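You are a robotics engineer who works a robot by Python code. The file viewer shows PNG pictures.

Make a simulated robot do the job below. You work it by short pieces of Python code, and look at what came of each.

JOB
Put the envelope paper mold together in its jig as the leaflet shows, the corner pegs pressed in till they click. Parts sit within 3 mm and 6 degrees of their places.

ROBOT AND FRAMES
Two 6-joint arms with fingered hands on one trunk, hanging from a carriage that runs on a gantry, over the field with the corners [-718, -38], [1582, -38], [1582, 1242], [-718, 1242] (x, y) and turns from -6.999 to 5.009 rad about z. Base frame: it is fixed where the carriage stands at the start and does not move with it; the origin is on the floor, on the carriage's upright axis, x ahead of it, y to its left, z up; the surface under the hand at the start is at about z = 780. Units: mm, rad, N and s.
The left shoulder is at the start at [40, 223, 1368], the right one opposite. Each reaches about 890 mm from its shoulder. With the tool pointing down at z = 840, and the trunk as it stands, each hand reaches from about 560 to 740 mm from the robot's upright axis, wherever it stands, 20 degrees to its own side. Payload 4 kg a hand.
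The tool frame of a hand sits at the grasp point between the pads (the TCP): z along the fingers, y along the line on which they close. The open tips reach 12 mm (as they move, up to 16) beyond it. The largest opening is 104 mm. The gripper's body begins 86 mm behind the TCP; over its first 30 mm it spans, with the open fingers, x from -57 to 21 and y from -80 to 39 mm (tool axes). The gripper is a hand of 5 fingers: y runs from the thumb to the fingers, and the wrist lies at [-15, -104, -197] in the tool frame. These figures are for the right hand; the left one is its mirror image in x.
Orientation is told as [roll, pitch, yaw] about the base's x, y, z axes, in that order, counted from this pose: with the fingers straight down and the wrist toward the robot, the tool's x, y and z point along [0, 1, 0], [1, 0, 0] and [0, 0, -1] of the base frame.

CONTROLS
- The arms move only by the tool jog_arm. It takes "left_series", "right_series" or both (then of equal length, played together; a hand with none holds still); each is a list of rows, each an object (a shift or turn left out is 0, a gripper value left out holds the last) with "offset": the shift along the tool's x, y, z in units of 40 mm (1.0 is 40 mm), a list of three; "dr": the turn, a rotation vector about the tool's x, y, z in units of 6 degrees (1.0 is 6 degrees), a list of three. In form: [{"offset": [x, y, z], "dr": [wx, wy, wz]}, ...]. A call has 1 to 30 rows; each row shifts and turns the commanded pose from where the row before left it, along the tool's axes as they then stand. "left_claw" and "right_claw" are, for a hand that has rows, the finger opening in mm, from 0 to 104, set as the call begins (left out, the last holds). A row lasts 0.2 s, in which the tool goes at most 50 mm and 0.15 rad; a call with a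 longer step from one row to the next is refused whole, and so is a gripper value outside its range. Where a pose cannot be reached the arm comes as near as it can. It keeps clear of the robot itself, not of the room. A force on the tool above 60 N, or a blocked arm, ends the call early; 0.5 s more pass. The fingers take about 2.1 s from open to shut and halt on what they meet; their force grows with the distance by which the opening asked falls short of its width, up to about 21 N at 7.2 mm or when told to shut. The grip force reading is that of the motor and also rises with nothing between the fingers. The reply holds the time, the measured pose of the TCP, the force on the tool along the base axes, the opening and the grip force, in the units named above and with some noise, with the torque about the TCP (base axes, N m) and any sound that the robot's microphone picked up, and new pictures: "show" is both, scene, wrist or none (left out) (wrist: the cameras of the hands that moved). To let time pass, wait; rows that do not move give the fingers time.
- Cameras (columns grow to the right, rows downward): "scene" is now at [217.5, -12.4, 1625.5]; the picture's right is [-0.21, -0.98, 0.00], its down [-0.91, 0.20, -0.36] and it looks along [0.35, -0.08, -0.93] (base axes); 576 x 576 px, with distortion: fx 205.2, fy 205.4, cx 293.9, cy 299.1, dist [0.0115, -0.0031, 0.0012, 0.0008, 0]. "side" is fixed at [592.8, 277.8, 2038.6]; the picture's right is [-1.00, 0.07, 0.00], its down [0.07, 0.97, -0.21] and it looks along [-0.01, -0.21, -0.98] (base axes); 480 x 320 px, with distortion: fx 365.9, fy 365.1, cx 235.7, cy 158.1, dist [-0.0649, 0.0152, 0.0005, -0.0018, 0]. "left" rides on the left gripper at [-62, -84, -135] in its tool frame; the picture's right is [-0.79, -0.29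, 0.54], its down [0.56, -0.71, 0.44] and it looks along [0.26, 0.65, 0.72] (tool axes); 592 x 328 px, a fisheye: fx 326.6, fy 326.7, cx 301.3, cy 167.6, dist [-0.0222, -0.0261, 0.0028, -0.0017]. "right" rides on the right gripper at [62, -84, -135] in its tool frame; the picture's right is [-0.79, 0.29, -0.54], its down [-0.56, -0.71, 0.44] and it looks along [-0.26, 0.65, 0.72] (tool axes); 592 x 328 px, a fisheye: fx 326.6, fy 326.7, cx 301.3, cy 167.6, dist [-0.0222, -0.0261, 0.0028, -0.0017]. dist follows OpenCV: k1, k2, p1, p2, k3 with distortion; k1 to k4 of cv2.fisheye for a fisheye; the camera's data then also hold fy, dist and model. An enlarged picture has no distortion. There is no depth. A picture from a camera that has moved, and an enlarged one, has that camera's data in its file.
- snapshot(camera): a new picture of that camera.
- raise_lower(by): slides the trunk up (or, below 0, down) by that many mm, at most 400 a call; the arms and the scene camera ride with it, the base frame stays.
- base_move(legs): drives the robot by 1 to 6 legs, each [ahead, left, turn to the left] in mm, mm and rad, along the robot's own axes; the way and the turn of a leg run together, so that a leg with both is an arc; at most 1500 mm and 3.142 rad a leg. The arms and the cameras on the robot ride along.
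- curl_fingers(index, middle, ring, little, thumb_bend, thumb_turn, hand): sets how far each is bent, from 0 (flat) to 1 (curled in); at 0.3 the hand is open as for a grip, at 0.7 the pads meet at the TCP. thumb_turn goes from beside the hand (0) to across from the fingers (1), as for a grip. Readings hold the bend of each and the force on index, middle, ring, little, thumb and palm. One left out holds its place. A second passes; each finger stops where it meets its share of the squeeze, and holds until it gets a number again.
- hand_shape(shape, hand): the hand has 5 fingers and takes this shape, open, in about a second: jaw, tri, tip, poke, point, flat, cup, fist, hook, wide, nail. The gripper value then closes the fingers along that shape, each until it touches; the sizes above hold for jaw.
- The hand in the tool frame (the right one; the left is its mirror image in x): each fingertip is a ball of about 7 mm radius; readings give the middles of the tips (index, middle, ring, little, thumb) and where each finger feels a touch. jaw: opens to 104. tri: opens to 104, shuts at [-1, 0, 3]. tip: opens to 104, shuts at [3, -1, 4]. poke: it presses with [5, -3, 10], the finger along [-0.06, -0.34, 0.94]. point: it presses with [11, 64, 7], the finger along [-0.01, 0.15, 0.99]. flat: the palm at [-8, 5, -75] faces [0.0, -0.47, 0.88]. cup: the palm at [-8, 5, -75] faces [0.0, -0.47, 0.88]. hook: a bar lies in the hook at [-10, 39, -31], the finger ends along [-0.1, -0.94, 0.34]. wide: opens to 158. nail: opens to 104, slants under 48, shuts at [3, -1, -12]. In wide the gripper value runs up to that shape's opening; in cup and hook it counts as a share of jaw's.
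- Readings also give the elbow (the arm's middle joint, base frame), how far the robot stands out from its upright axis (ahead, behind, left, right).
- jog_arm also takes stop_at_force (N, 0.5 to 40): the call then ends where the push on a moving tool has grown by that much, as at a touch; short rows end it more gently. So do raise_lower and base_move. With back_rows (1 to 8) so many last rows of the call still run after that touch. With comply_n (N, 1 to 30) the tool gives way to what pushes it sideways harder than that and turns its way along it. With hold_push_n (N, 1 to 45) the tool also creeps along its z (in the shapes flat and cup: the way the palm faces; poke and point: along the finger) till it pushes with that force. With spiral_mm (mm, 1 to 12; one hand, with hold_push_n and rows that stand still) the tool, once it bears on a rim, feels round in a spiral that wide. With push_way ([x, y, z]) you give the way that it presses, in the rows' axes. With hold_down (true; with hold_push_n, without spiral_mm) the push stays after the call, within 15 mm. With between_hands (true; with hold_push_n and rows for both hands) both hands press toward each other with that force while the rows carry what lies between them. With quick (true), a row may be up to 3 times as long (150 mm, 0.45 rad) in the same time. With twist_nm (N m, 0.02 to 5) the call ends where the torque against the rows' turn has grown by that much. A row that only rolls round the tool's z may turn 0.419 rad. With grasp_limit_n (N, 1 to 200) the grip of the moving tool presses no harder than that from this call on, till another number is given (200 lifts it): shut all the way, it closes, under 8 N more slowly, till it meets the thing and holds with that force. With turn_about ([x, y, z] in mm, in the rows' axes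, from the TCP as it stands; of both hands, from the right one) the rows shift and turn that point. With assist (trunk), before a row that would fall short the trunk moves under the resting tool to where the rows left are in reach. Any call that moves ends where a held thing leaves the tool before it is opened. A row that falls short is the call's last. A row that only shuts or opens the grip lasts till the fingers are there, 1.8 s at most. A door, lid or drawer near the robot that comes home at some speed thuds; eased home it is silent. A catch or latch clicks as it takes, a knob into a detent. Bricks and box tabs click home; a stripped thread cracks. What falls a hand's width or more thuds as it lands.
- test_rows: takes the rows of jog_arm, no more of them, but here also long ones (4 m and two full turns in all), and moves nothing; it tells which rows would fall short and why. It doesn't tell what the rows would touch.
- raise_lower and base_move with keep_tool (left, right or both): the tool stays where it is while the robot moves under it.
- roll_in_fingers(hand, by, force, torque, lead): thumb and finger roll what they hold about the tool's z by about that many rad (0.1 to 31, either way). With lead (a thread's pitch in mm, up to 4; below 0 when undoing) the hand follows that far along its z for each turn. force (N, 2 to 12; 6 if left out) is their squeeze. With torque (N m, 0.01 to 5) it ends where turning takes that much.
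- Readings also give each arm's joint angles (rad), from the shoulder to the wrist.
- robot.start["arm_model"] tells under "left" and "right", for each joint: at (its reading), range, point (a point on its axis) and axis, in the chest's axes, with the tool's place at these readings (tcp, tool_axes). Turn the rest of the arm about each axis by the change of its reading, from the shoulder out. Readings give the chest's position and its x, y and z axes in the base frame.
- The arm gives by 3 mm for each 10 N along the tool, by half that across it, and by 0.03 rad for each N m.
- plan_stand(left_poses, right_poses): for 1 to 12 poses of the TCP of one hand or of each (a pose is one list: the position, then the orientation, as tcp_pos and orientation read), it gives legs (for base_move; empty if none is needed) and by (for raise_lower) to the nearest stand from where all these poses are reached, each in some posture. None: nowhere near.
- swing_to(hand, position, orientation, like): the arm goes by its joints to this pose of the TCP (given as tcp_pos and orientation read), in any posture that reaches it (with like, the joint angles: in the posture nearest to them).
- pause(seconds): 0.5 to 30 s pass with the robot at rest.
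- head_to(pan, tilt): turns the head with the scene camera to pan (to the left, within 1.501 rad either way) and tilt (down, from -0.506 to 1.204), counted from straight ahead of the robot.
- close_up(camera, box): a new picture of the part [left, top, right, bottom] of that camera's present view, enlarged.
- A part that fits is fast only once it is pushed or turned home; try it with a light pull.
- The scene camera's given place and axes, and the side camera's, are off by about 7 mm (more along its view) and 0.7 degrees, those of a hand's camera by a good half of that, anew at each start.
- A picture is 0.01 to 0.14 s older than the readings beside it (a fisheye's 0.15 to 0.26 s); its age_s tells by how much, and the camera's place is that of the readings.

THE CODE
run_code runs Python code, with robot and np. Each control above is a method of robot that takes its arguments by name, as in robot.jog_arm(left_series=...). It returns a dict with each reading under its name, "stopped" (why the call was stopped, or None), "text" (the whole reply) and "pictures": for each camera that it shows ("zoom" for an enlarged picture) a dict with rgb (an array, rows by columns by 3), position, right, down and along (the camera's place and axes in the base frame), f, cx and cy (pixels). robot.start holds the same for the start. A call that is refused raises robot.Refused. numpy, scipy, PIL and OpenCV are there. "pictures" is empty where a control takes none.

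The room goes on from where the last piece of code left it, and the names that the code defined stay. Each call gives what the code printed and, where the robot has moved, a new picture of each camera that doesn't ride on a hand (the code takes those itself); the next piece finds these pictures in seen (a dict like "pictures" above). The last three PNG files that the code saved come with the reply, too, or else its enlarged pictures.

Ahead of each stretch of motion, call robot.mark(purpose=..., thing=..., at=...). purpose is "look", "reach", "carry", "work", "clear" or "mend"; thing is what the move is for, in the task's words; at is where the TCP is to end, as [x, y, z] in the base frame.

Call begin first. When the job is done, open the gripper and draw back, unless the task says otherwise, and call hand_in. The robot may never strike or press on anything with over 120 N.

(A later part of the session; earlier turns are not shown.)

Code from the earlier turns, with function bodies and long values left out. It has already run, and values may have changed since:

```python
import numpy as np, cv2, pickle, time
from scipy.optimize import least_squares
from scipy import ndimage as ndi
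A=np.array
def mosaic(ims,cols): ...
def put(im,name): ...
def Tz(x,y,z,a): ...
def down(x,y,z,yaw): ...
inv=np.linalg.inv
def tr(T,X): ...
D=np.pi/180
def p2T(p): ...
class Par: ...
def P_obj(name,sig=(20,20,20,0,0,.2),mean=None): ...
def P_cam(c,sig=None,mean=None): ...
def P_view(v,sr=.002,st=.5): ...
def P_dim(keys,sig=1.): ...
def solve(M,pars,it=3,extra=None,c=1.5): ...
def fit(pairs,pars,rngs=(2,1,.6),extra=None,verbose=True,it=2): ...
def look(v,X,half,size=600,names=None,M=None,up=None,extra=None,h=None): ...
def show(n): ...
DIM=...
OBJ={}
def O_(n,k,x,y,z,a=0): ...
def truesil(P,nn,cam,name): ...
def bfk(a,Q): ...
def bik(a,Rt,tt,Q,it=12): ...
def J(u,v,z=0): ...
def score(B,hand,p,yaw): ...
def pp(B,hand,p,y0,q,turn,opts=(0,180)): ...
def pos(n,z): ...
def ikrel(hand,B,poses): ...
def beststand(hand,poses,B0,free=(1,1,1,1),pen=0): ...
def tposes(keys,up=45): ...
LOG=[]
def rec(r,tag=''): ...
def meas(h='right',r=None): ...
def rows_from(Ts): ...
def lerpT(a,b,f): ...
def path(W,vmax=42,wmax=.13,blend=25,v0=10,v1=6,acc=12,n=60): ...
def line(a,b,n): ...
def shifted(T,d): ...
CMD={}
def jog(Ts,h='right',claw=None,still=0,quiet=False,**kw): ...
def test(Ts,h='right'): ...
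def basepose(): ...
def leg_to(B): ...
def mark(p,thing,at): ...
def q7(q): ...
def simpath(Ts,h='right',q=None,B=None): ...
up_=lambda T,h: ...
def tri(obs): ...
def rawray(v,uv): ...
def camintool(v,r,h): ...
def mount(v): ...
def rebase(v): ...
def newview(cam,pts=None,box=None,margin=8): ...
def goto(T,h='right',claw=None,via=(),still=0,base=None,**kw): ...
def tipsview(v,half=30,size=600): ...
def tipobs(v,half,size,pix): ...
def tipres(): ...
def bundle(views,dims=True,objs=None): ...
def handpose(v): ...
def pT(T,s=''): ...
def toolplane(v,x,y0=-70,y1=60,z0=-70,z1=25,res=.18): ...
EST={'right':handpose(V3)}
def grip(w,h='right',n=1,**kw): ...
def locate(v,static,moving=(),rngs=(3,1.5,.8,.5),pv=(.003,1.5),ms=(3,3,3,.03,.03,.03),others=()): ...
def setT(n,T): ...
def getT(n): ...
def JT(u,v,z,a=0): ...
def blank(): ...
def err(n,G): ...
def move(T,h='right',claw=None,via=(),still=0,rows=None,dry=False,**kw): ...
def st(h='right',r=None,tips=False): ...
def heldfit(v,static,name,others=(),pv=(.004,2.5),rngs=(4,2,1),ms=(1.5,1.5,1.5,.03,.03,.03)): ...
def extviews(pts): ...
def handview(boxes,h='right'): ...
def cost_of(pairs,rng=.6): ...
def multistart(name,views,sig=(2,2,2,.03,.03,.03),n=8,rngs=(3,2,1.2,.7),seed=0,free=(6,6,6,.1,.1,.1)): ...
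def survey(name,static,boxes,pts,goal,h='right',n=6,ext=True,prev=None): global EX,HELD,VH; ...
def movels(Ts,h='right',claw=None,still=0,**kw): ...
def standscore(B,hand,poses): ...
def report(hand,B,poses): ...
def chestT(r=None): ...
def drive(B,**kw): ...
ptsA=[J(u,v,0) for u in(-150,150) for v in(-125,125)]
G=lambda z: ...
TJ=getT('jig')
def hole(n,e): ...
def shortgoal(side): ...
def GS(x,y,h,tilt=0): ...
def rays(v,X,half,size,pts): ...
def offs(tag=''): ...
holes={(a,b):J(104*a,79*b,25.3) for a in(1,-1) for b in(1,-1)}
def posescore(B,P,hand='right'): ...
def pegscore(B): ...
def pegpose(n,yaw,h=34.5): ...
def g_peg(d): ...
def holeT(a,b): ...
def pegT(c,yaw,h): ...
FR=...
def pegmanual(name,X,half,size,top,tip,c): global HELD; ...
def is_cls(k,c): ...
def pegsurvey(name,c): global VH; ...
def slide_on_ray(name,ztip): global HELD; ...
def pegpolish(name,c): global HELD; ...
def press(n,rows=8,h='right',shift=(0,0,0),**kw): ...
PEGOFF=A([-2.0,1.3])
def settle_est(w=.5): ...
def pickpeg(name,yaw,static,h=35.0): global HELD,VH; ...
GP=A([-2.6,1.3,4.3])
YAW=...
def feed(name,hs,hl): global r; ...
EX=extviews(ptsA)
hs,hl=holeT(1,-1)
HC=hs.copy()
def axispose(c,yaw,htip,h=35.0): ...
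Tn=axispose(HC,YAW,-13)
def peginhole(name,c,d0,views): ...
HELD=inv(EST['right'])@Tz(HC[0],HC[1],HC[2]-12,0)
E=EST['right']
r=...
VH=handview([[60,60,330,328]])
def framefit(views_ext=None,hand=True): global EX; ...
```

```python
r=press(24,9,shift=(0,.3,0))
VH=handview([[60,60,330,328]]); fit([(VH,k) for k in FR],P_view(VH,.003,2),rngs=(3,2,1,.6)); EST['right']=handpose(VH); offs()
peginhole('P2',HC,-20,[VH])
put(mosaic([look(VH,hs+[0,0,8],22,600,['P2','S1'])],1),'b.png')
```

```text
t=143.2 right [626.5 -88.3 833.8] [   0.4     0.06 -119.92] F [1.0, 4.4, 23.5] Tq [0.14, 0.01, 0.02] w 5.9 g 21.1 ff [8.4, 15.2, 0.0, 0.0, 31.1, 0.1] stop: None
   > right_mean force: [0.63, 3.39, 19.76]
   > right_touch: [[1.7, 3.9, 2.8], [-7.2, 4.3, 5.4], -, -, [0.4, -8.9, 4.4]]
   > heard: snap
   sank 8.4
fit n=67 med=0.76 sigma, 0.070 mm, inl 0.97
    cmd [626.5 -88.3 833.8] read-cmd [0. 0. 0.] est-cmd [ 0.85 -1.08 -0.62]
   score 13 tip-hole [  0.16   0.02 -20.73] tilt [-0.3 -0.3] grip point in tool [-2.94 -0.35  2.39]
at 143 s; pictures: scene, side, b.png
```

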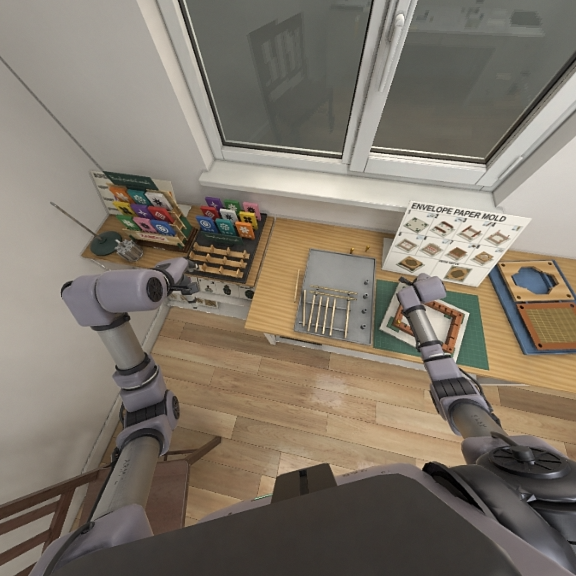

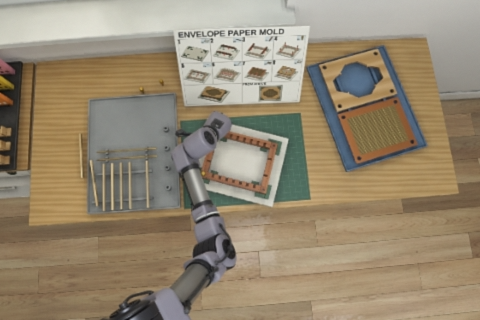

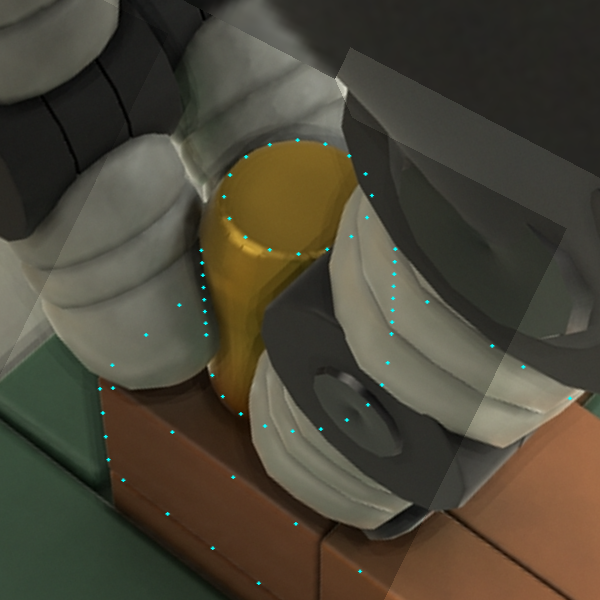

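```python
def unload(d=12.5):
    E=EST['right']; r=movels([up_(E,z) for z in(d*.3,d*.6,d*.85,d)],still=3); CMD['right']=meas(); EST['right']=meas(); return r
r=unload()
setT('P2',Tz(HC[0],HC[1],HC[2]-21.7,0))
YAWS=np.arange(-150,-19,10); pegpts=[pos('P3',815),pos('P4',815),holes[(-1,1)]+[0,0,25],holes[(-1,-1)]+[0,0,25]]
out=[]
for x in(520,580,640,700):
    for y in(400,450,500):
        for hd in(-35,-45,-55,-65):
            S=pegscore([x,y,hd,1368]); S2=ndi.minimum_filter1d(S,3,axis=1); out.append((round(S2.max(1).min(),2),x,y,hd,YAWS[S2.argmax(1)],S2.max(1).round(1)))
out.sort(key=lambda t:-t[0])
for o in out[:6]: print(o)
print(YAWS); print(pegscore([*out[0][1:4],1368]).round(1)); blank()
```

```text
t=144.7 right [627.7 -88.6 834.3] [   0.46   -0.11 -119.98] F [-0.6, -3.8, 0.1] Tq [-0.08, 0.04, 0.03] w 5.8 g 21.2 ff [10.6, 14.6, 0.0, 0.0, 18.0, 0.0] stop: None
   > right_mean force: [-0.48, -3.93, 0.03]
   > right_touch: [[2.3, 5.3, 2.4], [-7.3, 5.3, 5.7], -, -, [-1.1, -6.7, 1.6]]
(np.float64(0.48), 700, 450, -55, array([ -60,  -70, -120, -150]), array([0.5, 0.9, 0.5, 1.2]))
(np.float64(0.22), 700, 400, -65, array([ -50,  -60,  -90, -150]), array([0.3, 0.9, 0.2, 1.4]))
(np.float64(0.05), 640, 450, -45, array([ -60,  -60, -100, -150]), array([0.7, 1.3, 0. , 0.9]))
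(np.float64(-0.32), 700, 400, -45, array([ -40,  -60, -150, -150]), array([ 2.1,  2.3, -0.3,  0.1]))
(np.float64(-0.41), 700, 400, -55, array([ -40,  -50, -120, -150]), array([ 1.4,  1.8, -0.4,  1.2]))
(np.float64(-0.85), 640, 400, -55, array([ -50,  -60,  -80, -130]), array([ 0.8,  1.3, -0.8,  1.2]))
[-150 -140 -130 -120 -110 -100  -90  -80  -70  -60  -50  -40  -30  -20]
[[-1.  -1.  -1.  -1.  -1.  -1.  -1.   0.2  0.5  0.6  0.5 -1.  -1.  -1. ]
 [-1.  -1.  -1.  -1.  -1.   0.3  0.7  0.9  1.1  1.1  0.9  0.4 -1.  -1. ]
 [ 0.4  0.5  0.7  0.8  0.5  0.3  0.  -1.  -1.  -1.  -1.  -1.  -1.  -1. ]
 [ 1.2  1.4  1.3  1.1  0.7 -1.  -1.  -1.  -1.  -1.  -1.  -1.  -1.  -1. ]]
at 145 s; pictures: scene, side, z.png
```

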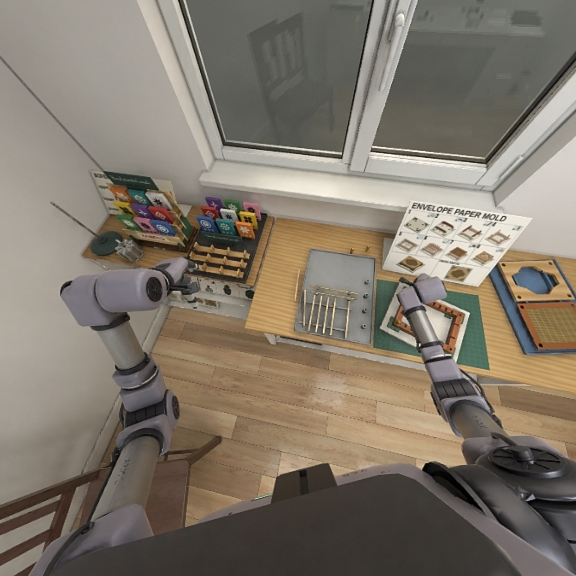

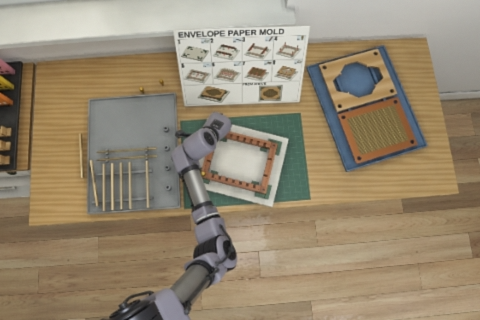

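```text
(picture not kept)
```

```python
mark('clear','second peg',up_(EST['right'],40))
r=grip(28); CMD['right']=meas(); EST['right']=meas()
YAWS=np.arange(-170,-19,10)
out=[]
for z in(1250,1310,1368,1430):
  for x in(640,700,760):
    for y in(440,490,540):
        for hd in(-40,-48,-56,-64):
            S=pegscore([x,y,hd,z]); S2=ndi.minimum_filter1d(S,3,axis=1); out.append((round(S2.max(1).min(),2),x,y,hd,z,YAWS[S2.argmax(1)],S2.max(1).round(1)))
out.sort(key=lambda t:-t[0])
for o in out[:8]: print(o)
print(YAWS); print(pegscore(out[0][1:5]).round(1)); blank()
```

```text
t=146.4 right [625.7 -86.8 834.6] [   0.34   -0.06 -120.03] F [-1.1, -0.5, 0.2] Tq [0.03, 0.0, 0.01] w 26.1 g 0.0 ff [0.1, 0.0, 0.0, 0.0, 0.2, 0.1] stop: None
   > right_mean force: [0.05, -1.41, -0.13]
   tips [[6.6, 21.1, 3.9], [-10.3, 22.4, 3.8], [-26.1, -7.5, -56.7], [-43.1, -8.4, -61.8], [-0.4, -21.9, 3.8]] chest [958.6, 562.7, 1367.4]
(np.float64(0.89), 700, 440, -40, 1430, array([ -60,  -70, -170, -170]), array([1.1, 1.3, 0.9, 1. ]))
(np.float64(0.85), 760, 440, -56, 1368, array([ -60,  -70, -170, -170]), array([1.6, 1.7, 0.8, 0.9]))
(np.float64(0.79), 760, 440, -48, 1430, array([ -60,  -70, -170, -170]), array([1.2, 1.3, 0.8, 1.2]))
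(np.float64(0.66), 700, 440, -48, 1368, array([ -60,  -70, -170, -150]), array([1.6, 1.8, 0.7, 0.7]))
(np.float64(0.59), 760, 440, -64, 1368, array([ -60,  -70, -170, -140]), array([0.6, 0.9, 1. , 1.4]))
(np.float64(0.39), 700, 440, -56, 1368, array([ -60,  -70, -120, -140]), array([0.7, 1.1, 0.4, 1.2]))
(np.float64(0.34), 760, 490, -40, 1430, array([ -70,  -80, -170, -170]), array([0.5, 0.4, 0.5, 0.3]))
(np.float64(0.28), 760, 440, -64, 1310, array([ -40,  -60, -170, -150]), array([1.2, 1.6, 0.3, 0.5]))
[-170 -160 -150 -140 -130 -120 -110 -100  -90  -80  -70  -60  -50  -40  -30  -20]
[[-1.  -1.  -1.  -1.  -1.  -1.  -1.   0.4  0.8  1.   1.1  1.3  1.2  1.   0.6 -1. ]
 [-1.  -1.  -1.  -1.  -1.  -1.   0.7  1.   1.2  1.3  1.5  1.4  1.2  1.   0.6 -1. ]
 [ 1.1  0.9  0.7  0.5  0.3  0.1 -1.  -1.  -1.  -1.  -1.  -1.  -1.  -1.  -1.  -1. ]
 [ 1.2  1.   0.8  0.6  0.3  0.1 -1.  -1.  -1.  -1.  -1.  -1.  -1.  -1.  -1.  -1. ]]
at 146 s; pictures: scene, side, z.png
```

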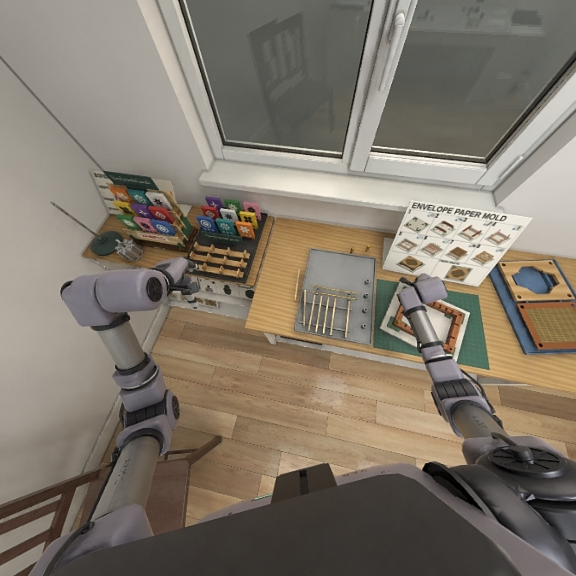

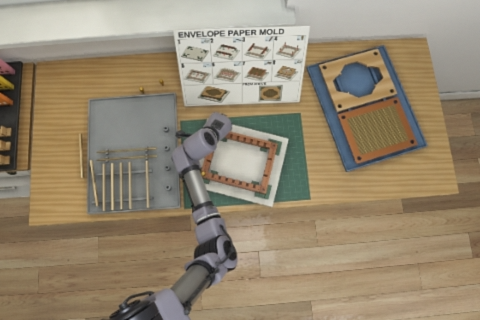

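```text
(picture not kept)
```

```python
B3=A([765,438,-57,1368]); 
YAWS=np.arange(-170,-59,10); print(YAWS); print(pegscore(B3).round(1))
def baseT(B): return Tz(B[0],B[1],0,B[2]*D)
Tpk=pegpose('P3',-85,35); Tpre=up_(Tpk,26)
Tmid=baseT(basepose())@inv(baseT(B3))@shifted(Tpre,[5,15,45]); pT(Tmid)
E=EST['right']; via=[up_(E,48)]
if move(Tmid,via=via,dry=True,blend=25):
    mark('reach','third peg',Tpk)
    r=move(Tmid,via=via,blend=25,v1=12)
    r=drive(B3); EST['right']=CMD['right'].copy()
    if move(Tpre,dry=True):
        r=move(Tpre,v1=2,acc=8,still=3)
        VH=handview([[60,60,330,328]]); M=locate(VH,['P3'],rngs=(4,2,1,.5),pv=(.002,1.5)); EST['right']=handpose(VH); offs()
        framefit(hand=False)
        for n,c in(('P1',holeT(1,1)[0]),('P2',holeT(1,-1)[0])):
            fit([(w,n) for w,_ in EX],P_obj(n,(1,1,2,0,0,0)),rngs=(1.5,1,.6)); print(n,OBJ[n][1][:3]-c)
        put(mosaic([look(VH,OBJ['P3'][1][:3]+[0,0,20],30,500,['P3']),look(EX[0][0],J(104,0,30),110,500),look(EX[1][0],J(104,0,30),110,500)],3),'b.png')
```

```text
[-170 -160 -150 -140 -130 -120 -110 -100  -90  -80  -70  -60]
[[-1.  -1.  -1.  -1.  -1.  -1.   0.8  1.1  1.3  1.4  1.5  1.7]
 [-1.  -1.  -1.  -1.  -1.   0.8  1.2  1.4  1.6  1.7  1.8  1.7]
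 [ 0.9  0.9  0.9  0.6  0.3 -1.  -1.  -1.  -1.  -1.  -1.  -1. ]
 [ 0.9  1.   0.9  0.7  0.  -1.  -1.  -1.  -1.  -1.  -1.  -1. ]]
 [ 964.15 -136.28  885.37] [  0.     0.   -94.77]
sim ok True min margin 0.31 min sv 0.363 max step 0.09 end [ 0.51 -0.09  1.08 -0.44 -1.05  0.62] sv end 0.36
13 rows: every row is in reach
t=149.4 right [ 965.4 -135.2  883.4] [ -0.06   0.4  -94.54] F [0.5, -0.4, 1.0] Tq [0.01, 0.0, -0.03] w 26.7 g 0.0 ff [0.0, 0.1, 0.0, 0.0, 0.1, 0.1] stop: None
stand [ 769.8    440.9    -57.454 1366.8  ] None
t=151.3 right [ 890.3 -245.9  883.2] [  0.     0.23 -85.31] F [-0.9, 1.1, 0.6] Tq [0.0, 0.02, 0.01] w 26.7 g 0.1 ff [0.0, 0.1, 0.0, 0.0, 0.0, 0.1] stop: None
sim ok True min margin 0.31 min sv 0.275 max step 0.09 end [ 0.57 -0.06  0.83 -0.45 -0.87  0.7 ] sv end 0.27
4 rows: every row is in reach
t=153.0 right [ 886.3 -261.1  838.9] [ -0.06   0.4  -84.8 ] F [-0.5, 0.2, 0.6] Tq [0.04, -0.03, -0.03] w 26.7 g 0.0 ff [0.0, 0.1, 0.0, 0.1, 0.0, 0.1] stop: None
   > right_mean force: [0.03, -0.2, 0.18]
fit n=55 med=0.82 sigma, 0.073 mm, inl 1.00
   matches [('right', 'P3', 55)] d [ 0.     0.001 -0.    -0.018  1.111  1.912]
   hand vis [ 885.19 -261.67  837.08] [ -0.08   0.38 -84.8 ]
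   hand read [ 886.3 -261.1  838.9] [ -0.06   0.4  -84.8 ]
    cmd [ 884.02 -264.91  840.37] read-cmd [ 2.28  3.81 -1.47] est-cmd [ 1.16  3.24 -3.29]
fit n=1142 med=0.32 sigma, 0.074 mm, inl 0.94
   corner 1 1 upper [104.4   79.65  25.46] lower-upper (base) [-0.33 -0.01]
   corner 1 -1 upper [104.04 -78.35  25.45] lower-upper (base) [-0.38 -0.16]
   corner -1 1 upper [-104.79   79.6    25.22] lower-upper (base) [ 0.73 -0.6 ]
   corner -1 -1 upper [-103.97  -78.4    25.42] lower-upper (base) [-0.66 -1.01]
fit n=42 med=0.47 sigma, 0.162 mm, inl 0.81
P1 [ -0.277   0.175 -21.647]
fit n=55 med=0.35 sigma, 0.117 mm, inl 0.80
P2 [ -0.374  -0.146 -22.367]
at 153 s; pictures: scene, side, b.png
```

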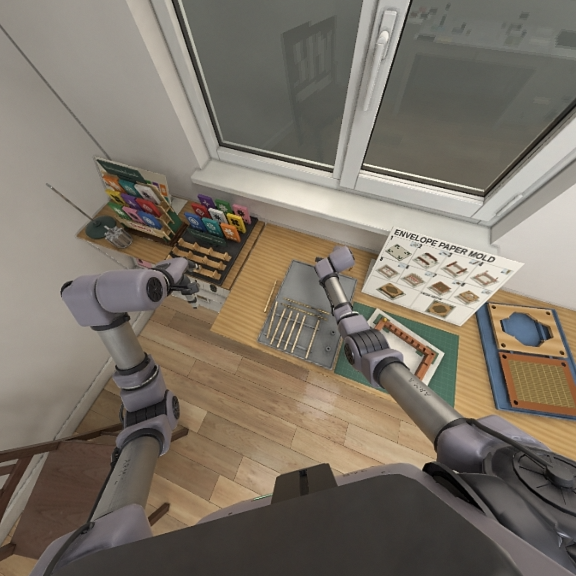

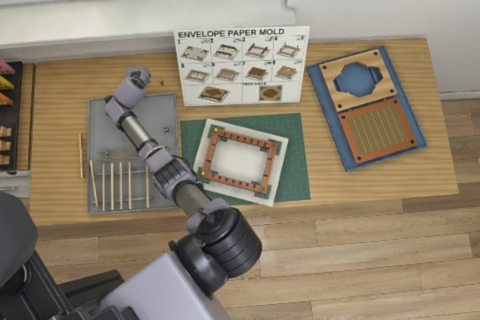

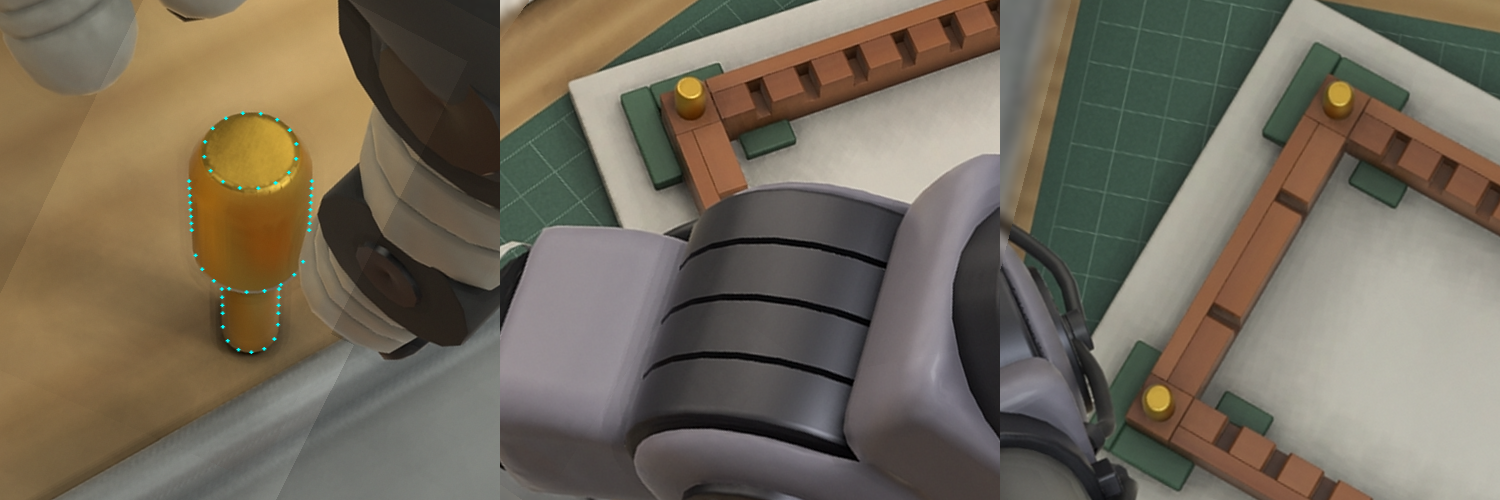

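```python
def resync(w=.6):
    p=w*EST['right'][:3,3]+(1-w)*meas()[:3,3]; CMD['right'][:3,3]=p
resync(.7)
def pickpeg(name,yaw,static,h=35.0):
    global VH,HELD
    Tpk=pegpose(name,yaw,h); settle_est(); z=EST['right'][2,3]-Tpk[2,3]
    r=move(Tpk,via=[up_(Tpk,z-3)],vmax=6,blend=2.5,v1=2,still=3)
    VH=handview([[60,60,330,328]]); M=locate(VH,static+[name],rngs=(3,1.5,1,.5),pv=(.002,1.5)); EST['right']=handpose(VH); offs()
    q=tr(inv(EST['right']),OBJ[name][1][:3]+[0,0,31]); print('peg in tool',q)
    if np.abs(q[:2]-PEGOFF).max()>4: return False
    if np.abs(q[:2]-PEGOFF).max()>1.3 or abs(q[2]-(h-31))>1.5: move(Tpk,rows=1)
    grip(0,n=2); HELD=inv(EST['right'])@getT(name); HELD[:2,3]+=GP[:2]-tr(HELD,[0,0,31])[:2]; return True
GP=A([-2.3,1.4,4.3])
if pickpeg('P3',-85,[]):
    hs,hl=holeT(-1,-1); HC=hs.copy(); YAW=-160
    Th=pegT(HC,YAW,7); via=[up_(EST['right'],85),down(720,-110,905,-150*D),up_(Th,42)]
    if move(Th,via=via,dry=True,blend=[35,80,28]):
        mark('carry','third peg',pegT(HC,YAW,-20))
        r=move(Th,via=via,blend=[35,80,28],v0=6,v1=2,acc=10,still=3)
        e=pegsurvey('P3',HC)
        put(mosaic([look(VH,HC+[0,0,18],30,600,['P3','S2']),look(VH,HC+[0,0,3],12,600)],2),'b.png')
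```

```text
t=154.7 right [ 885.2 -265.8  817.1] [  0.06   0.   -84.74] F [-0.1, -0.1, 0.6] Tq [-0.02, 0.01, -0.01] w 26.7 g 0.0 ff [0.0, 0.0, 0.0, 0.0, 0.0, 0.0] stop: None
   > right_mean force: [0.02, 0.05, -0.33]
fit n=58 med=1.23 sigma, 0.090 mm, inl 0.98
   matches [('right', 'P3', 58)] d [0.    0.001 0.    1.005 0.873 1.891]
   hand vis [ 883.5  -266.94  815.97] [  0.05  -0.04 -84.75]
   hand read [ 885.2 -265.8  817.1] [  0.06   0.   -84.74]
    cmd [ 884.19 -264.82  814.64] read-cmd [ 1.01 -0.98  2.46] est-cmd [-0.69 -2.12  1.33]
peg in tool [-1.307 -0.686  5.602]
t=155.3 right [ 886.1 -262.7  814.1] [  0.    -0.11 -85.31] F [0.5, -0.3, -0.3] Tq [0.01, 0.0, 0.03] w 26.7 g 0.0 ff [0.0, 0.0, 0.0, 0.1, 0.0, 0.1] stop: None
t=156.8 right [ 886.2 -262.9  814.4] [  0.06   0.   -85.31] F [-1.4, 0.6, 0.9] Tq [0.0, 0.0, -0.02] w 1.4 g 14.9 ff [5.9, 10.3, 0.0, 0.0, 15.6, 0.1] stop: None
   > right_mean force: [0.01, -0.26, 0.52]
   > right_touch: [[3.0, 6.7, 3.8], [-7.3, 8.7, 4.9], -, -, [-0.7, -2.6, 4.2]]
   tips [[6.1, 9.1, 3.6], [-9.4, 12.1, 4.2], [-25.7, -7.3, -58.0], [-41.8, -9.1, -64.3], [-0.4, -8.2, 3.9]] chest [769.3, 440.7, 1366.8]
sim ok True min margin 0.14 min sv 0.141 max step 0.19 end [-0.64  0.7   2.    0.01 -1.63  2.15] sv end 0.23
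22 rows: every row is in reach
t=162.3 right [429.  -22.5 865.9] [  -0.06   -0.11 -160.14] F [0.0, -0.2, -0.8] Tq [0.01, -0.01, 0.0] w 2.1 g 20.9 ff [9.5, 17.0, 0.0, 0.0, 21.7, 0.1] stop: None
   > right_mean force: [-0.07, -0.26, -0.67]
   > right_touch: [[3.0, 7.2, 3.3], [-7.7, 9.5, 5.2], -, -, [-1.5, -3.5, 3.2]]
fit n=10 med=0.34 sigma, 0.038 mm, inl 0.90
   tip-hole [ 0.19 -1.57 10.08] tilt [0.9 0.8] grip point in tool [-2.43  1.37  3.65] axis [-0.6 -1. ]
    cmd [430.49 -19.16 861.12] read-cmd [-1.49 -3.34  4.78] est-cmd [ 0.04 -3.38  4.04]
at 162 s; pictures: scene, side, b.png
```

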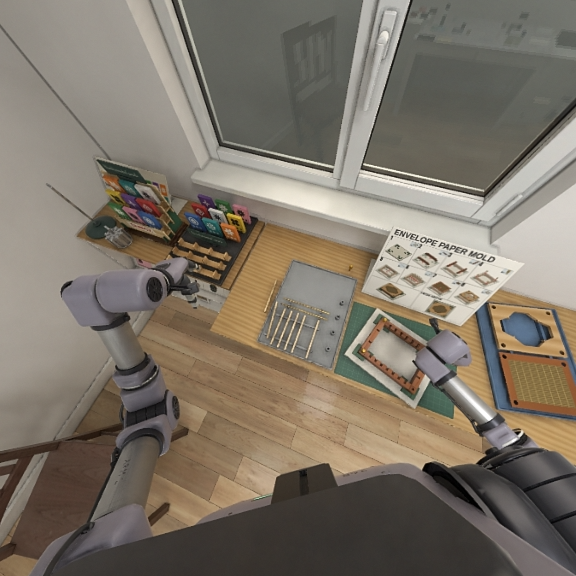

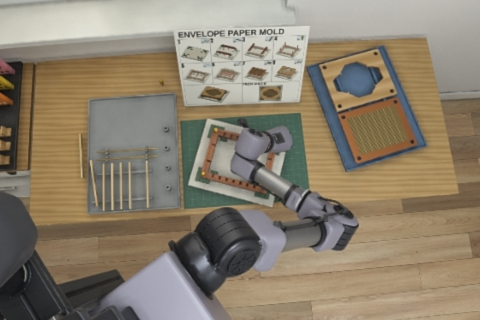

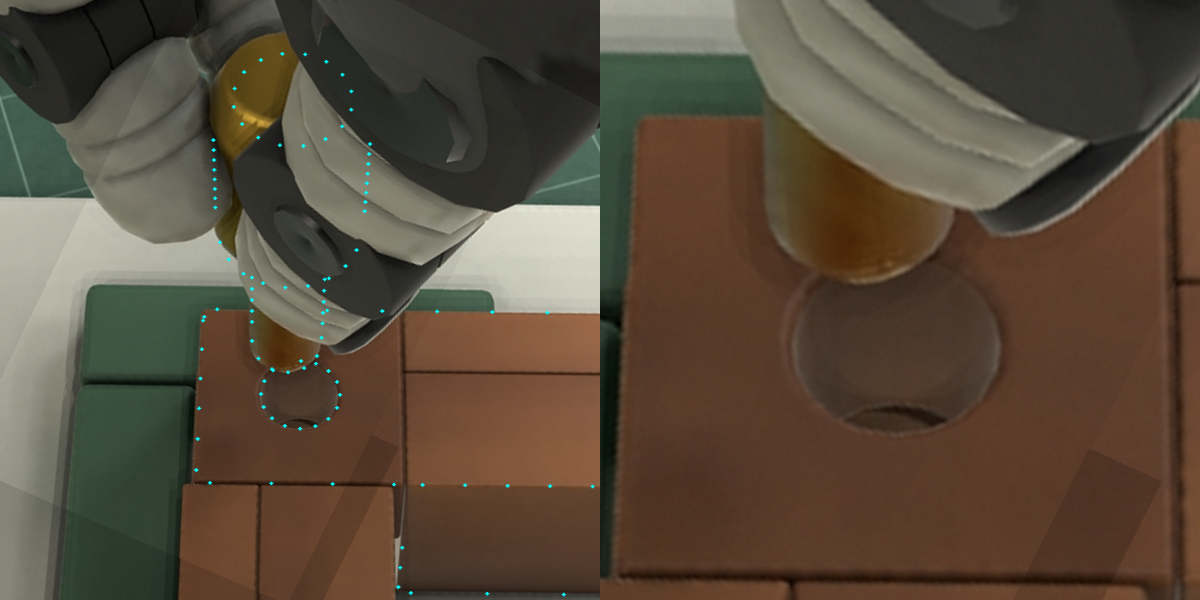

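```python
def gp_from_touch():
    t=[]
    for tag,r in LOG[::-1][:2]:
        x=r.get('right_touch')
        if x is not None and all(isinstance(x[i],(list,tuple,np.ndarray)) for i in(0,1,4)): t.append([x[0],x[1],x[4]])
    t=A(t,float).mean(0)[:,:2]; c=least_squares(lambda c:np.linalg.norm(t-c[:2],axis=1)-c[2],[-2,1,7]).x; print('   touch circle',c.round(2)); return A([c[0]-.4,c[1]+.6,4.])
print(LOG[-1][1].get('right_touch'))
try: GP=gp_from_touch()
except Exception as ex_: print(ex_); GP=A([-3.1,4.3,4])
def pegmanual(name,X,half,size,top,tip,c):
    global HELD
    look(VH,X,half,size); r1=look.ray(*top); r2=look.ray(*tip); E=EST['right']; p=OBJ[name][1]
    def f(x):
        T=p2T(np.r_[x,p[5]]); a=tr(T,[0,0,DIM['gH']]); b=tr(T,[0,0,2.2]); g=tr(inv(E),tr(T,[0,0,31]))
        return np.r_[np.cross(a-r1[0],r1[1])/.15,np.cross(b-r2[0],r2[1])/.15,(g-GP)/[.5,.5,2]]
    s=least_squares(f,p[:5]); p[:5]=s.x; HELD=inv(E)@getT(name)
pegmanual('P3',HC+[0,0,18],30,600,(278,78),(285,343),HC); e=pegpolish('P3',HC)
put(mosaic([look(VH,HC+[0,0,20],22,700,['P3'])],1),'b.png')
```

```text
[[3.0, 7.2, 3.3], [-7.7, 9.5, 5.2], None, None, [-1.5, -3.5, 3.2]]
   touch circle [-3.15  3.63  6.99]
fit n=14 med=0.74 sigma, 0.063 mm, inl 1.00
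   tip-hole [-0.31 -1.47  8.92] tilt [-3.7  0.8] grip point in tool [-3.53  4.19  4.88] axis [-2.1  3.4]
at 162 s; pictures: b.png
```

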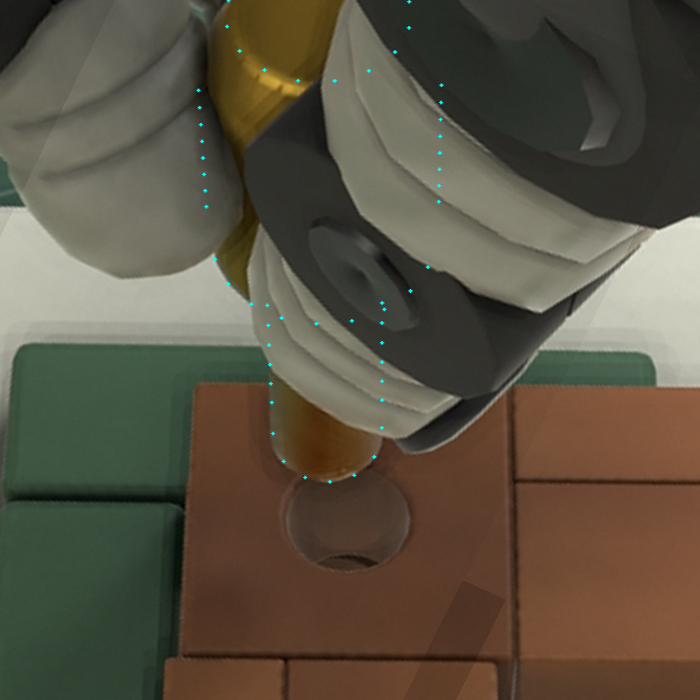

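```python
def cornerfit(names):
    M=fit([(VH,n) for n in FR],P_view(VH,.002,1)+sum([P_obj(n,(.4,.4,.1,0,0,.003)) for n in names],[]),rngs=(1,.6,.4),verbose=False); EST['right']=handpose(VH)
cornerfit(['S2','L2']); hs,hl=holeT(-1,-1); HC=hs.copy(); print(hs,hl-hs); setT('P3',EST['right']@HELD); resync(1.)
r=move(pegT(HC,YAW,3),vmax=4,v1=2,still=3)
e=pegsurvey('P3',HC); im0=look(VH,HC+[0,0,3],12,500)
def feed(name,hs,hl):
    d=np.r_[(hl-hs)[:2],0]*.5
    Ts=[pegT(hs,YAW,max(1.5,getT(name)[2,3]-hs[2]-.7))]+[pegT(hs+d*f,YAW,h) for h,f in((0,0),(-2,0),(-5,0),(-8,.3),(-10.5,.8),(-12,1),(-13.5,1),(-14.5,1))]
    r=movels(Ts,still=3,stop_at_force=7)
    if r['stopped']: r=rec(robot.pause(seconds=.5)); st()
    global VH
    VH=handview([[60,60,330,328]]); fit([(VH,k) for k in FR],P_view(VH,.003,2),rngs=(3,2,1,.6),verbose=False); EST['right']=handpose(VH); offs()
    print('   tip depth by the hand',((EST['right']@HELD)[:3,3]-hs).round(2))
if np.linalg.norm(e[:2])<1.5:
    mark('work','third peg',pegT(HC,YAW,-21.5))
    feed('P3',hs,hl)
put(mosaic([im0,look(VH,HC+[0,0,10],26,500,['S2'])],2),'b.png')
```

```text
[427.524 -19.947 820.447] [ -0.562  -0.762 -13.1  ]
t=163.4 right [433.2 -20.8 859.1] [  -2.41   -3.72 -160.14] F [0.2, 0.5, -0.3] Tq [-0.03, 0.0, -0.02] w 2.4 g 20.7 ff [9.5, 17.4, 0.1, 0.0, 21.8, 0.0] stop: None
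   > right_mean force: [-0.23, -0.2, -0.34]
   > right_touch: [[2.8, 6.5, 3.1], [-8.6, 8.8, 4.7], -, -, [-1.3, -1.9, 2.7]]
fit n=18 med=0.49 sigma, 0.051 mm, inl 1.00
   tip-hole [-0.85 -0.15  3.82] tilt [0.5 1.8] grip point in tool [-3.52  4.22  4.52] axis [-3.9  2.6]
    cmd [432.98 -21.9  858.93] read-cmd [0.22 1.1  0.17] est-cmd [-0.54  0.82  0.4 ]
t=166.0 right [432.  -23.3 842.6] [  -3.67   -2.52 -159.97] F [-0.4, -1.3, 3.8] Tq [-0.02, 0.05, -0.02] w 1.1 g 20.9 ff [10.3, 19.6, 0.0, 0.0, 22.3, 0.1] stop: None
   > right_mean force: [-0.59, -0.89, 3.44]
   > right_touch: [[1.9, 7.3, 4.9], [-7.7, 9.1, 4.8], -, -, [-0.9, -3.3, 2.6]]
    cmd [433.23 -23.22 840.62] read-cmd [-1.23 -0.08  1.98] est-cmd [-0.9   0.24  0.41]
   tip depth by the hand [ -0.61  -0.93 -14.49]
at 166 s; pictures: scene, side, b.png
```

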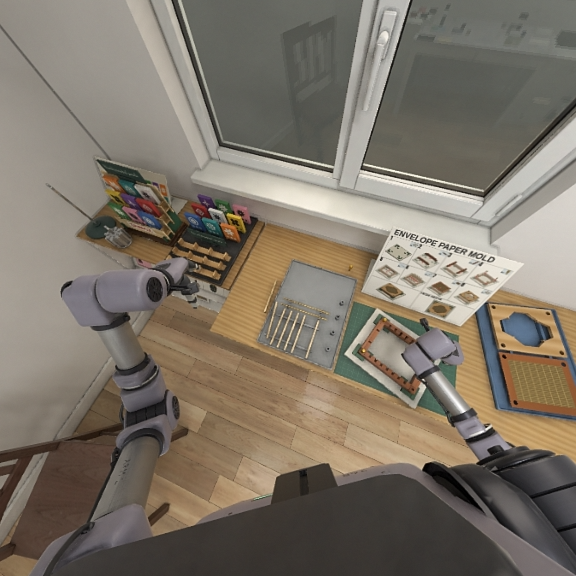

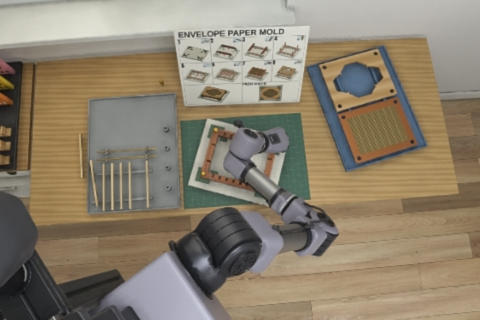

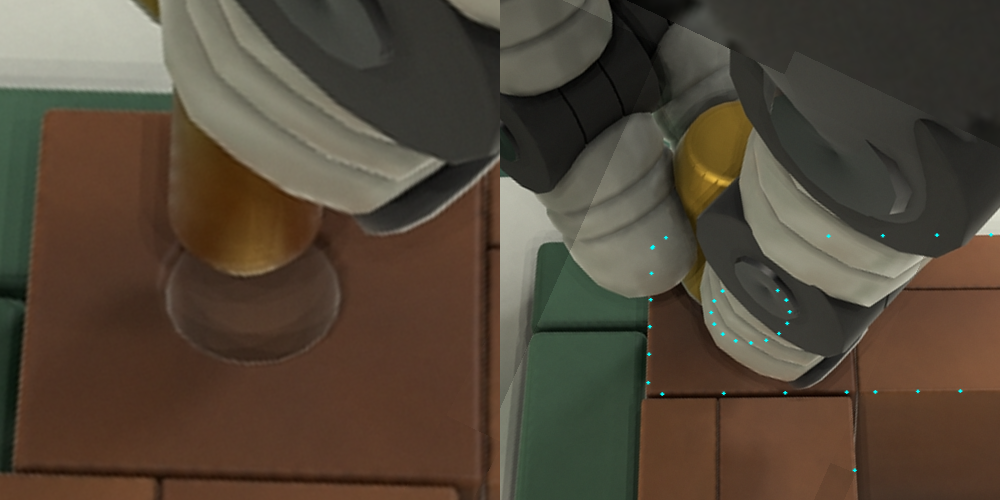

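```python
r=press(24,9)
snapped='snap' in r['text']
VH=handview([[60,60,330,328]]); fit([(VH,k) for k in FR],P_view(VH,.003,2),rngs=(3,2,1,.6)); EST['right']=handpose(VH)
peginhole('P3',HC,-20,[VH])
put(mosaic([look(VH,hs+[0,0,8],22,600,['P3','S2'])],1),'b.png')
```

```text
t=168.0 right [434.3 -24.6 834.4] [  -3.44   -2.29 -159.91] F [3.0, 4.8, 23.9] Tq [0.11, -0.08, 0.0] w 3.0 g 21.1 ff [9.7, 21.8, 0.0, 0.0, 36.6, 0.1] stop: None
   > right_mean force: [1.27, 2.54, 17.43]
   > right_touch: [[1.7, 5.9, 2.7], [-7.9, 9.6, 5.2], -, -, [-0.1, -5.4, 5.7]]
   > heard: snap
   sank 8.2
fit n=146 med=1.07 sigma, 0.070 mm, inl 0.99
   score 7 tip-hole [  0.12   0.12 -20.75] tilt [-0.4 -0.5] grip point in tool [-5.77  4.21  3.26]
at 168 s; pictures: scene, side, b.png
```

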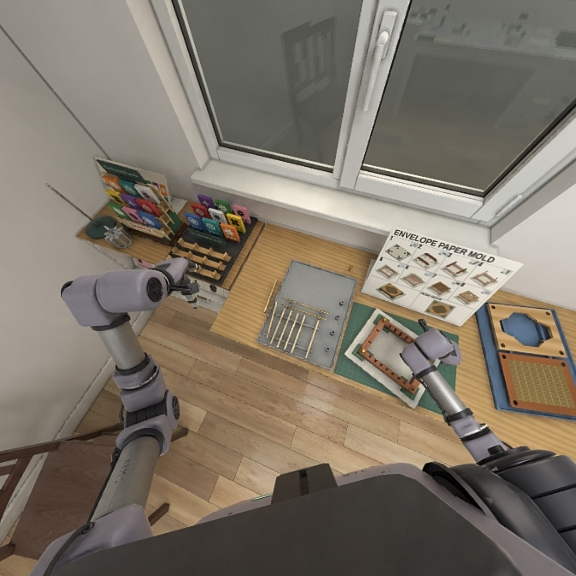

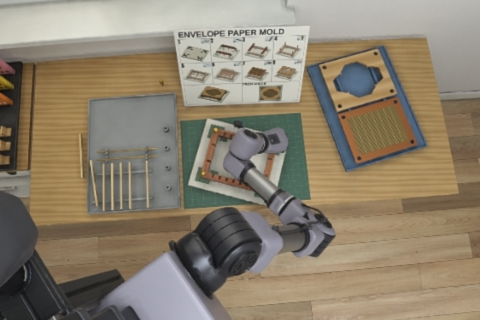

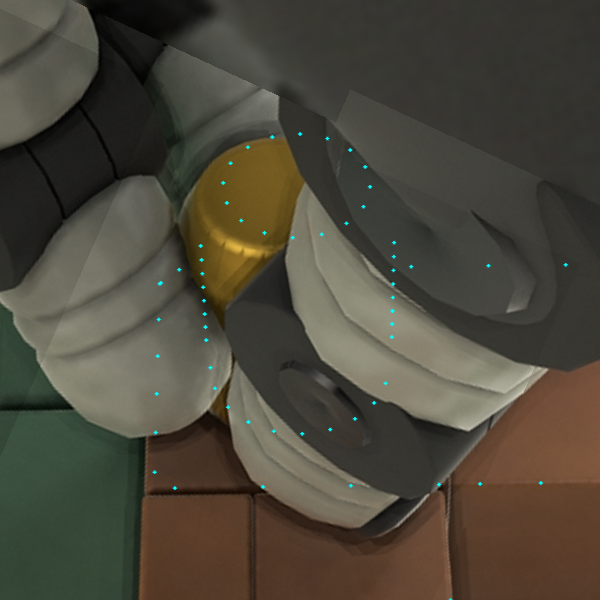

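```python
r=unload(12.5)
setT('P3',Tz(HC[0],HC[1],HC[2]-21.7,0))
mark('clear','third peg',up_(EST['right'],40))
r=grip(28); CMD['right']=meas(); EST['right']=meas()
Tpk=pegpose('P4',-90,35); Tpre=up_(Tpk,28)
E=EST['right']; via=[up_(E,62),down(740,-70,900,-140*D),shifted(Tpre,[10,25,50])]
if move(Tpre,via=via,dry=True,blend=[30,80,25]):
    mark('reach','fourth peg',Tpk)
    r=move(Tpre,via=via,blend=[30,80,25],v1=2,acc=9,still=3)
    VH=handview([[60,60,330,328]]); M=locate(VH,['P4'],rngs=(4,2,1,.5),pv=(.002,1.2)); EST['right']=handpose(VH); offs()
    framefit(hand=False)
    for n,c in(('P3',holeT(-1,-1)[0]),):
        fit([(w,n) for w,_ in EX],P_obj(n,(1,1,2,0,0,0)),rngs=(1.5,1,.6)); print(n,OBJ[n][1][:3]-c)
    put(mosaic([look(VH,OBJ['P4'][1][:3]+[0,0,20],30,500,['P4']),look(EX[0][0],J(-104,0,30),110,500),look(EX[1][0],J(-104,0,30),110,500)],3),'b.png')
```

```text
t=169.5 right [433.8 -21.7 837.3] [  -3.72   -2.41 -160.03] F [0.2, -1.6, -0.6] Tq [-0.06, 0.03, 0.03] w 2.6 g 14.8 ff [10.5, 15.0, 0.0, 0.0, 14.5, 0.0] stop: None
   > right_mean force: [-0.03, -0.94, -1.32]
   > right_touch: [[1.7, 6.3, 3.0], [-8.1, 10.4, 4.9], -, -, [-2.3, -1.6, 3.6]]
t=171.2 right [433.9 -21.6 837.5] [  -3.72   -2.41 -160.03] F [0.4, -0.3, -0.2] Tq [-0.01, 0.0, 0.03] w 29.6 g 0.1 ff [0.0, 0.1, 0.1, 0.0, 0.0, 0.0] stop: None
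   > right_mean force: [-0.08, -0.41, -0.43]
   tips [[7.3, 21.7, 3.0], [-10.2, 21.4, 4.7], [-26.1, -6.3, -55.8], [-41.8, -9.3, -61.9], [0.6, -22.0, 2.6]] chest [769.7, 440.4, 1368.9]
sim ok True min margin 0.15 min sv 0.204 max step 0.20 end [ 0.53  0.06  0.9  -0.35 -0.9   0.7 ] sv end 0.30
20 rows: every row is in reach
t=176.3 right [ 812.6 -288.8  841.7] [ -0.4    0.17 -89.78] F [1.1, -0.2, 0.2] Tq [0.0, 0.03, 0.01] w 29.5 g 0.0 ff [0.1, 0.1, 0.0, 0.0, 0.0, 0.0] stop: None
   > right_mean force: [0.15, 0.33, -0.29]
fit n=57 med=0.80 sigma, 0.077 mm, inl 1.00
   matches [('right', 'P4', 57)] d [ 0.     0.001 -0.     0.081  0.504  1.775]
   hand vis [ 811.73 -289.7   840.34] [ -0.42   0.13 -89.79]
   hand read [ 812.6 -288.8  841.7] [ -0.4    0.17 -89.78]
    cmd [ 812.25 -291.17  842.56] read-cmd [ 0.35  2.37 -0.86] est-cmd [-0.52  1.47 -2.23]
fit n=975 med=0.31 sigma, 0.078 mm, inl 0.95
   corner 1 1 upper [104.19  79.57  25.46] lower-upper (base) [-0.11 -0.27]
   corner 1 -1 upper [104.32 -78.43  25.45] lower-upper (base) [-0.3  -0.28]
   corner -1 1 upper [-104.76   79.52   25.23] lower-upper (base) [ 0.86 -0.39]
   corner -1 -1 upper [-103.93  -78.48   25.43] lower-upper (base) [0.06 0.  ]
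fit n=82 med=0.65 sigma, 0.154 mm, inl 0.77
P3 [ -0.202   0.164 -21.618]
at 176 s; pictures: scene, side, b.png
```

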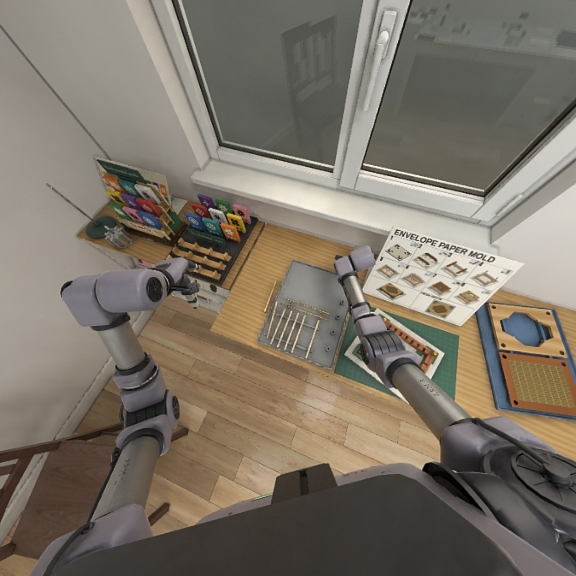

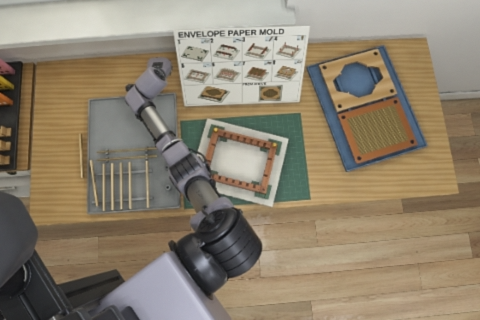

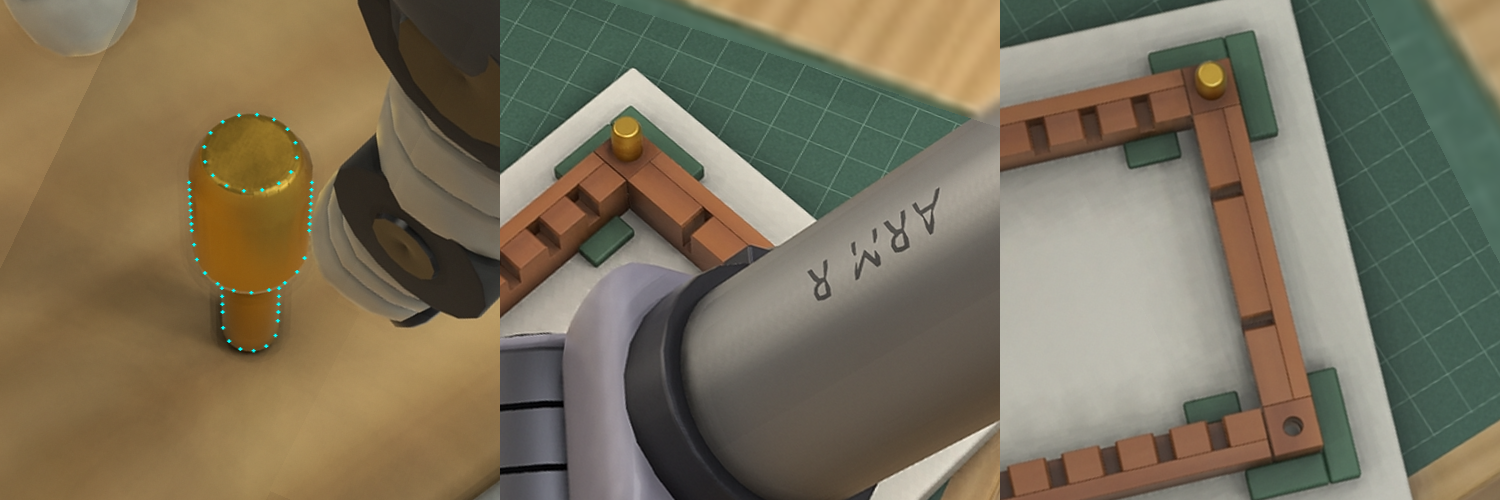

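```python
M=locate(VH,['P4'],rngs=(1,.5),pv=(.002,.45)); EST['right']=handpose(VH); resync(.7)
PEGOFF=A([-1.7,.7])
def pickpeg(name,yaw,static,h=35.0):
    global VH,HELD,GP
    Tpk=pegpose(name,yaw,h); settle_est(); z=EST['right'][2,3]-Tpk[2,3]
    r=move(Tpk,via=[up_(Tpk,z-3)],vmax=6,blend=2.5,v1=2,still=3)
    VH=handview([[60,60,330,328]]); fit([(VH,name)],P_view(VH,.002,1.5),rngs=(3,1.5),verbose=False); M=locate(VH,static+[name],rngs=(1,.5),pv=(.002,.45)); EST['right']=handpose(VH); offs()
    q=tr(inv(EST['right']),OBJ[name][1][:3]+[0,0,31]); print('peg in tool',q)
    if np.abs(q[:2]-PEGOFF).max()>4: return False
    if np.abs(q[:2]-PEGOFF).max()>1.5 or abs(q[2]-(h-31))>1.8: move(lerpT(EST['right'],Tpk,.7),rows=1)
    grip(0,n=2); HELD=inv(EST['right'])@getT(name); GP=A([-2.3,1.4,4.]); HELD[:2,3]+=GP[:2]-tr(HELD,[0,0,31])[:2]; return True
if pickpeg('P4',-90,[]):
    hs,hl=holeT(-1,1); HC=hs.copy(); YAW=-160
    Th=pegT(HC,YAW,7); via=[shifted(EST['right'],[0,0,50]),shifted(EST['right'],[5,70,85]),down(700,-40,905,-150*D),up_(Th,40)]
    if move(Th,via=via,dry=True,blend=[25,40,80,28]):
        mark('carry','fourth peg',pegT(HC,YAW,-20))
        r=move(Th,via=via,blend=[25,40,80,28],v0=6,v1=2,acc=10,still=3)
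        GP=gp_from_touch(); HELD[:2,3]+=GP[:2]-tr(HELD,[0,0,31])[:2]
        e=pegsurvey('P4',HC)
        put(mosaic([look(VH,HC+[0,0,18],30,600,['P4','S2']),look(VH,HC+[0,0,3],12,600)],2),'b.png')
```

```text
fit n=57 med=1.27 sigma, 0.097 mm, inl 1.00
   matches [('right', 'P4', 57)] d [ 0.     0.001 -0.     0.128  0.137  0.442]
   hand vis [ 812.16 -289.13  841.53] [ -0.45   0.12 -89.79]
   hand read [ 812.6 -288.8  841.7] [ -0.4    0.17 -89.78]
t=178.0 right [ 813.5 -292.7  813.1] [  0.34  -0.11 -90.13] F [-0.6, -0.1, -0.4] Tq [0.01, -0.01, -0.03] w 29.5 g 0.0 ff [0.0, 0.0, 0.0, 0.0, 0.0, 0.0] stop: None
   > right_mean force: [0.06, 0.01, 0.31]
fit n=58 med=1.58 sigma, 0.093 mm, inl 0.98
   matches [('right', 'P4', 58)] d [-0.     0.     0.     0.07   0.266  0.318]
   hand vis [ 813.14 -292.71  812.81] [  0.33  -0.11 -90.15]
   hand read [ 813.5 -292.7  813.1] [  0.34  -0.11 -90.13]
    cmd [ 812.02 -291.72  814.59] read-cmd [ 1.48 -0.98 -1.49] est-cmd [ 1.13 -0.98 -1.78]
peg in tool [-2.904 -0.231  2.226]
t=179.7 right [ 813.4 -292.4  812.9] [  0.34  -0.11 -90.13] F [0.0, 0.3, 0.6] Tq [0.0, 0.01, 0.01] w 5.2 g 14.2 ff [5.4, 9.8, 0.0, 0.0, 13.9, 0.0] stop: None
   > right_mean force: [-0.12, 0.12, 0.11]
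   > right_touch: [[1.8, 3.6, 4.3], [-6.6, 5.3, 4.1], -, -, [-1.6, -7.0, 3.1]]
   tips [[5.7, 7.2, 2.7], [-10.4, 9.1, 5.1], [-26.4, -6.8, -58.4], [-41.8, -9.9, -65.3], [0.8, -11.9, 1.9]] chest [769.7, 440.4, 1368.9]
sim ok True min margin 0.19 min sv 0.243 max step 0.21 end [-0.85  0.18  2.2  -0.49 -1.58  1.97] sv end 0.31
22 rows: every row is in reach
t=185.1 right [477.8 127.5 864.5] [  -0.06   -0.17 -160.03] F [0.0, 1.3, 0.5] Tq [0.04, -0.04, -0.01] w 4.6 g 14.8 ff [5.3, 11.9, 0.0, 0.0, 14.3, 0.1] stop: None
   > right_mean force: [-0.51, -0.09, -0.26]
   > right_touch: [[2.1, 3.3, 3.9], [-7.1, 5.7, 4.0], -, -, [-1.7, -6.5, 3.5]]
   touch circle [-3.57 -0.34  6.69]
fit n=22 med=0.82 sigma, 0.082 mm, inl 0.95
   tip-hole [ 0.83  0.16 11.61] tilt [-1.8  1.1] grip point in tool [-4.05  0.28  1.9 ] axis [-1.6  1.6]
    cmd [479.23 129.33 862.28] read-cmd [-1.43 -1.83  2.22] est-cmd [ 0.5  -2.3   2.47]
at 185 s; pictures: scene, side, b.png
```

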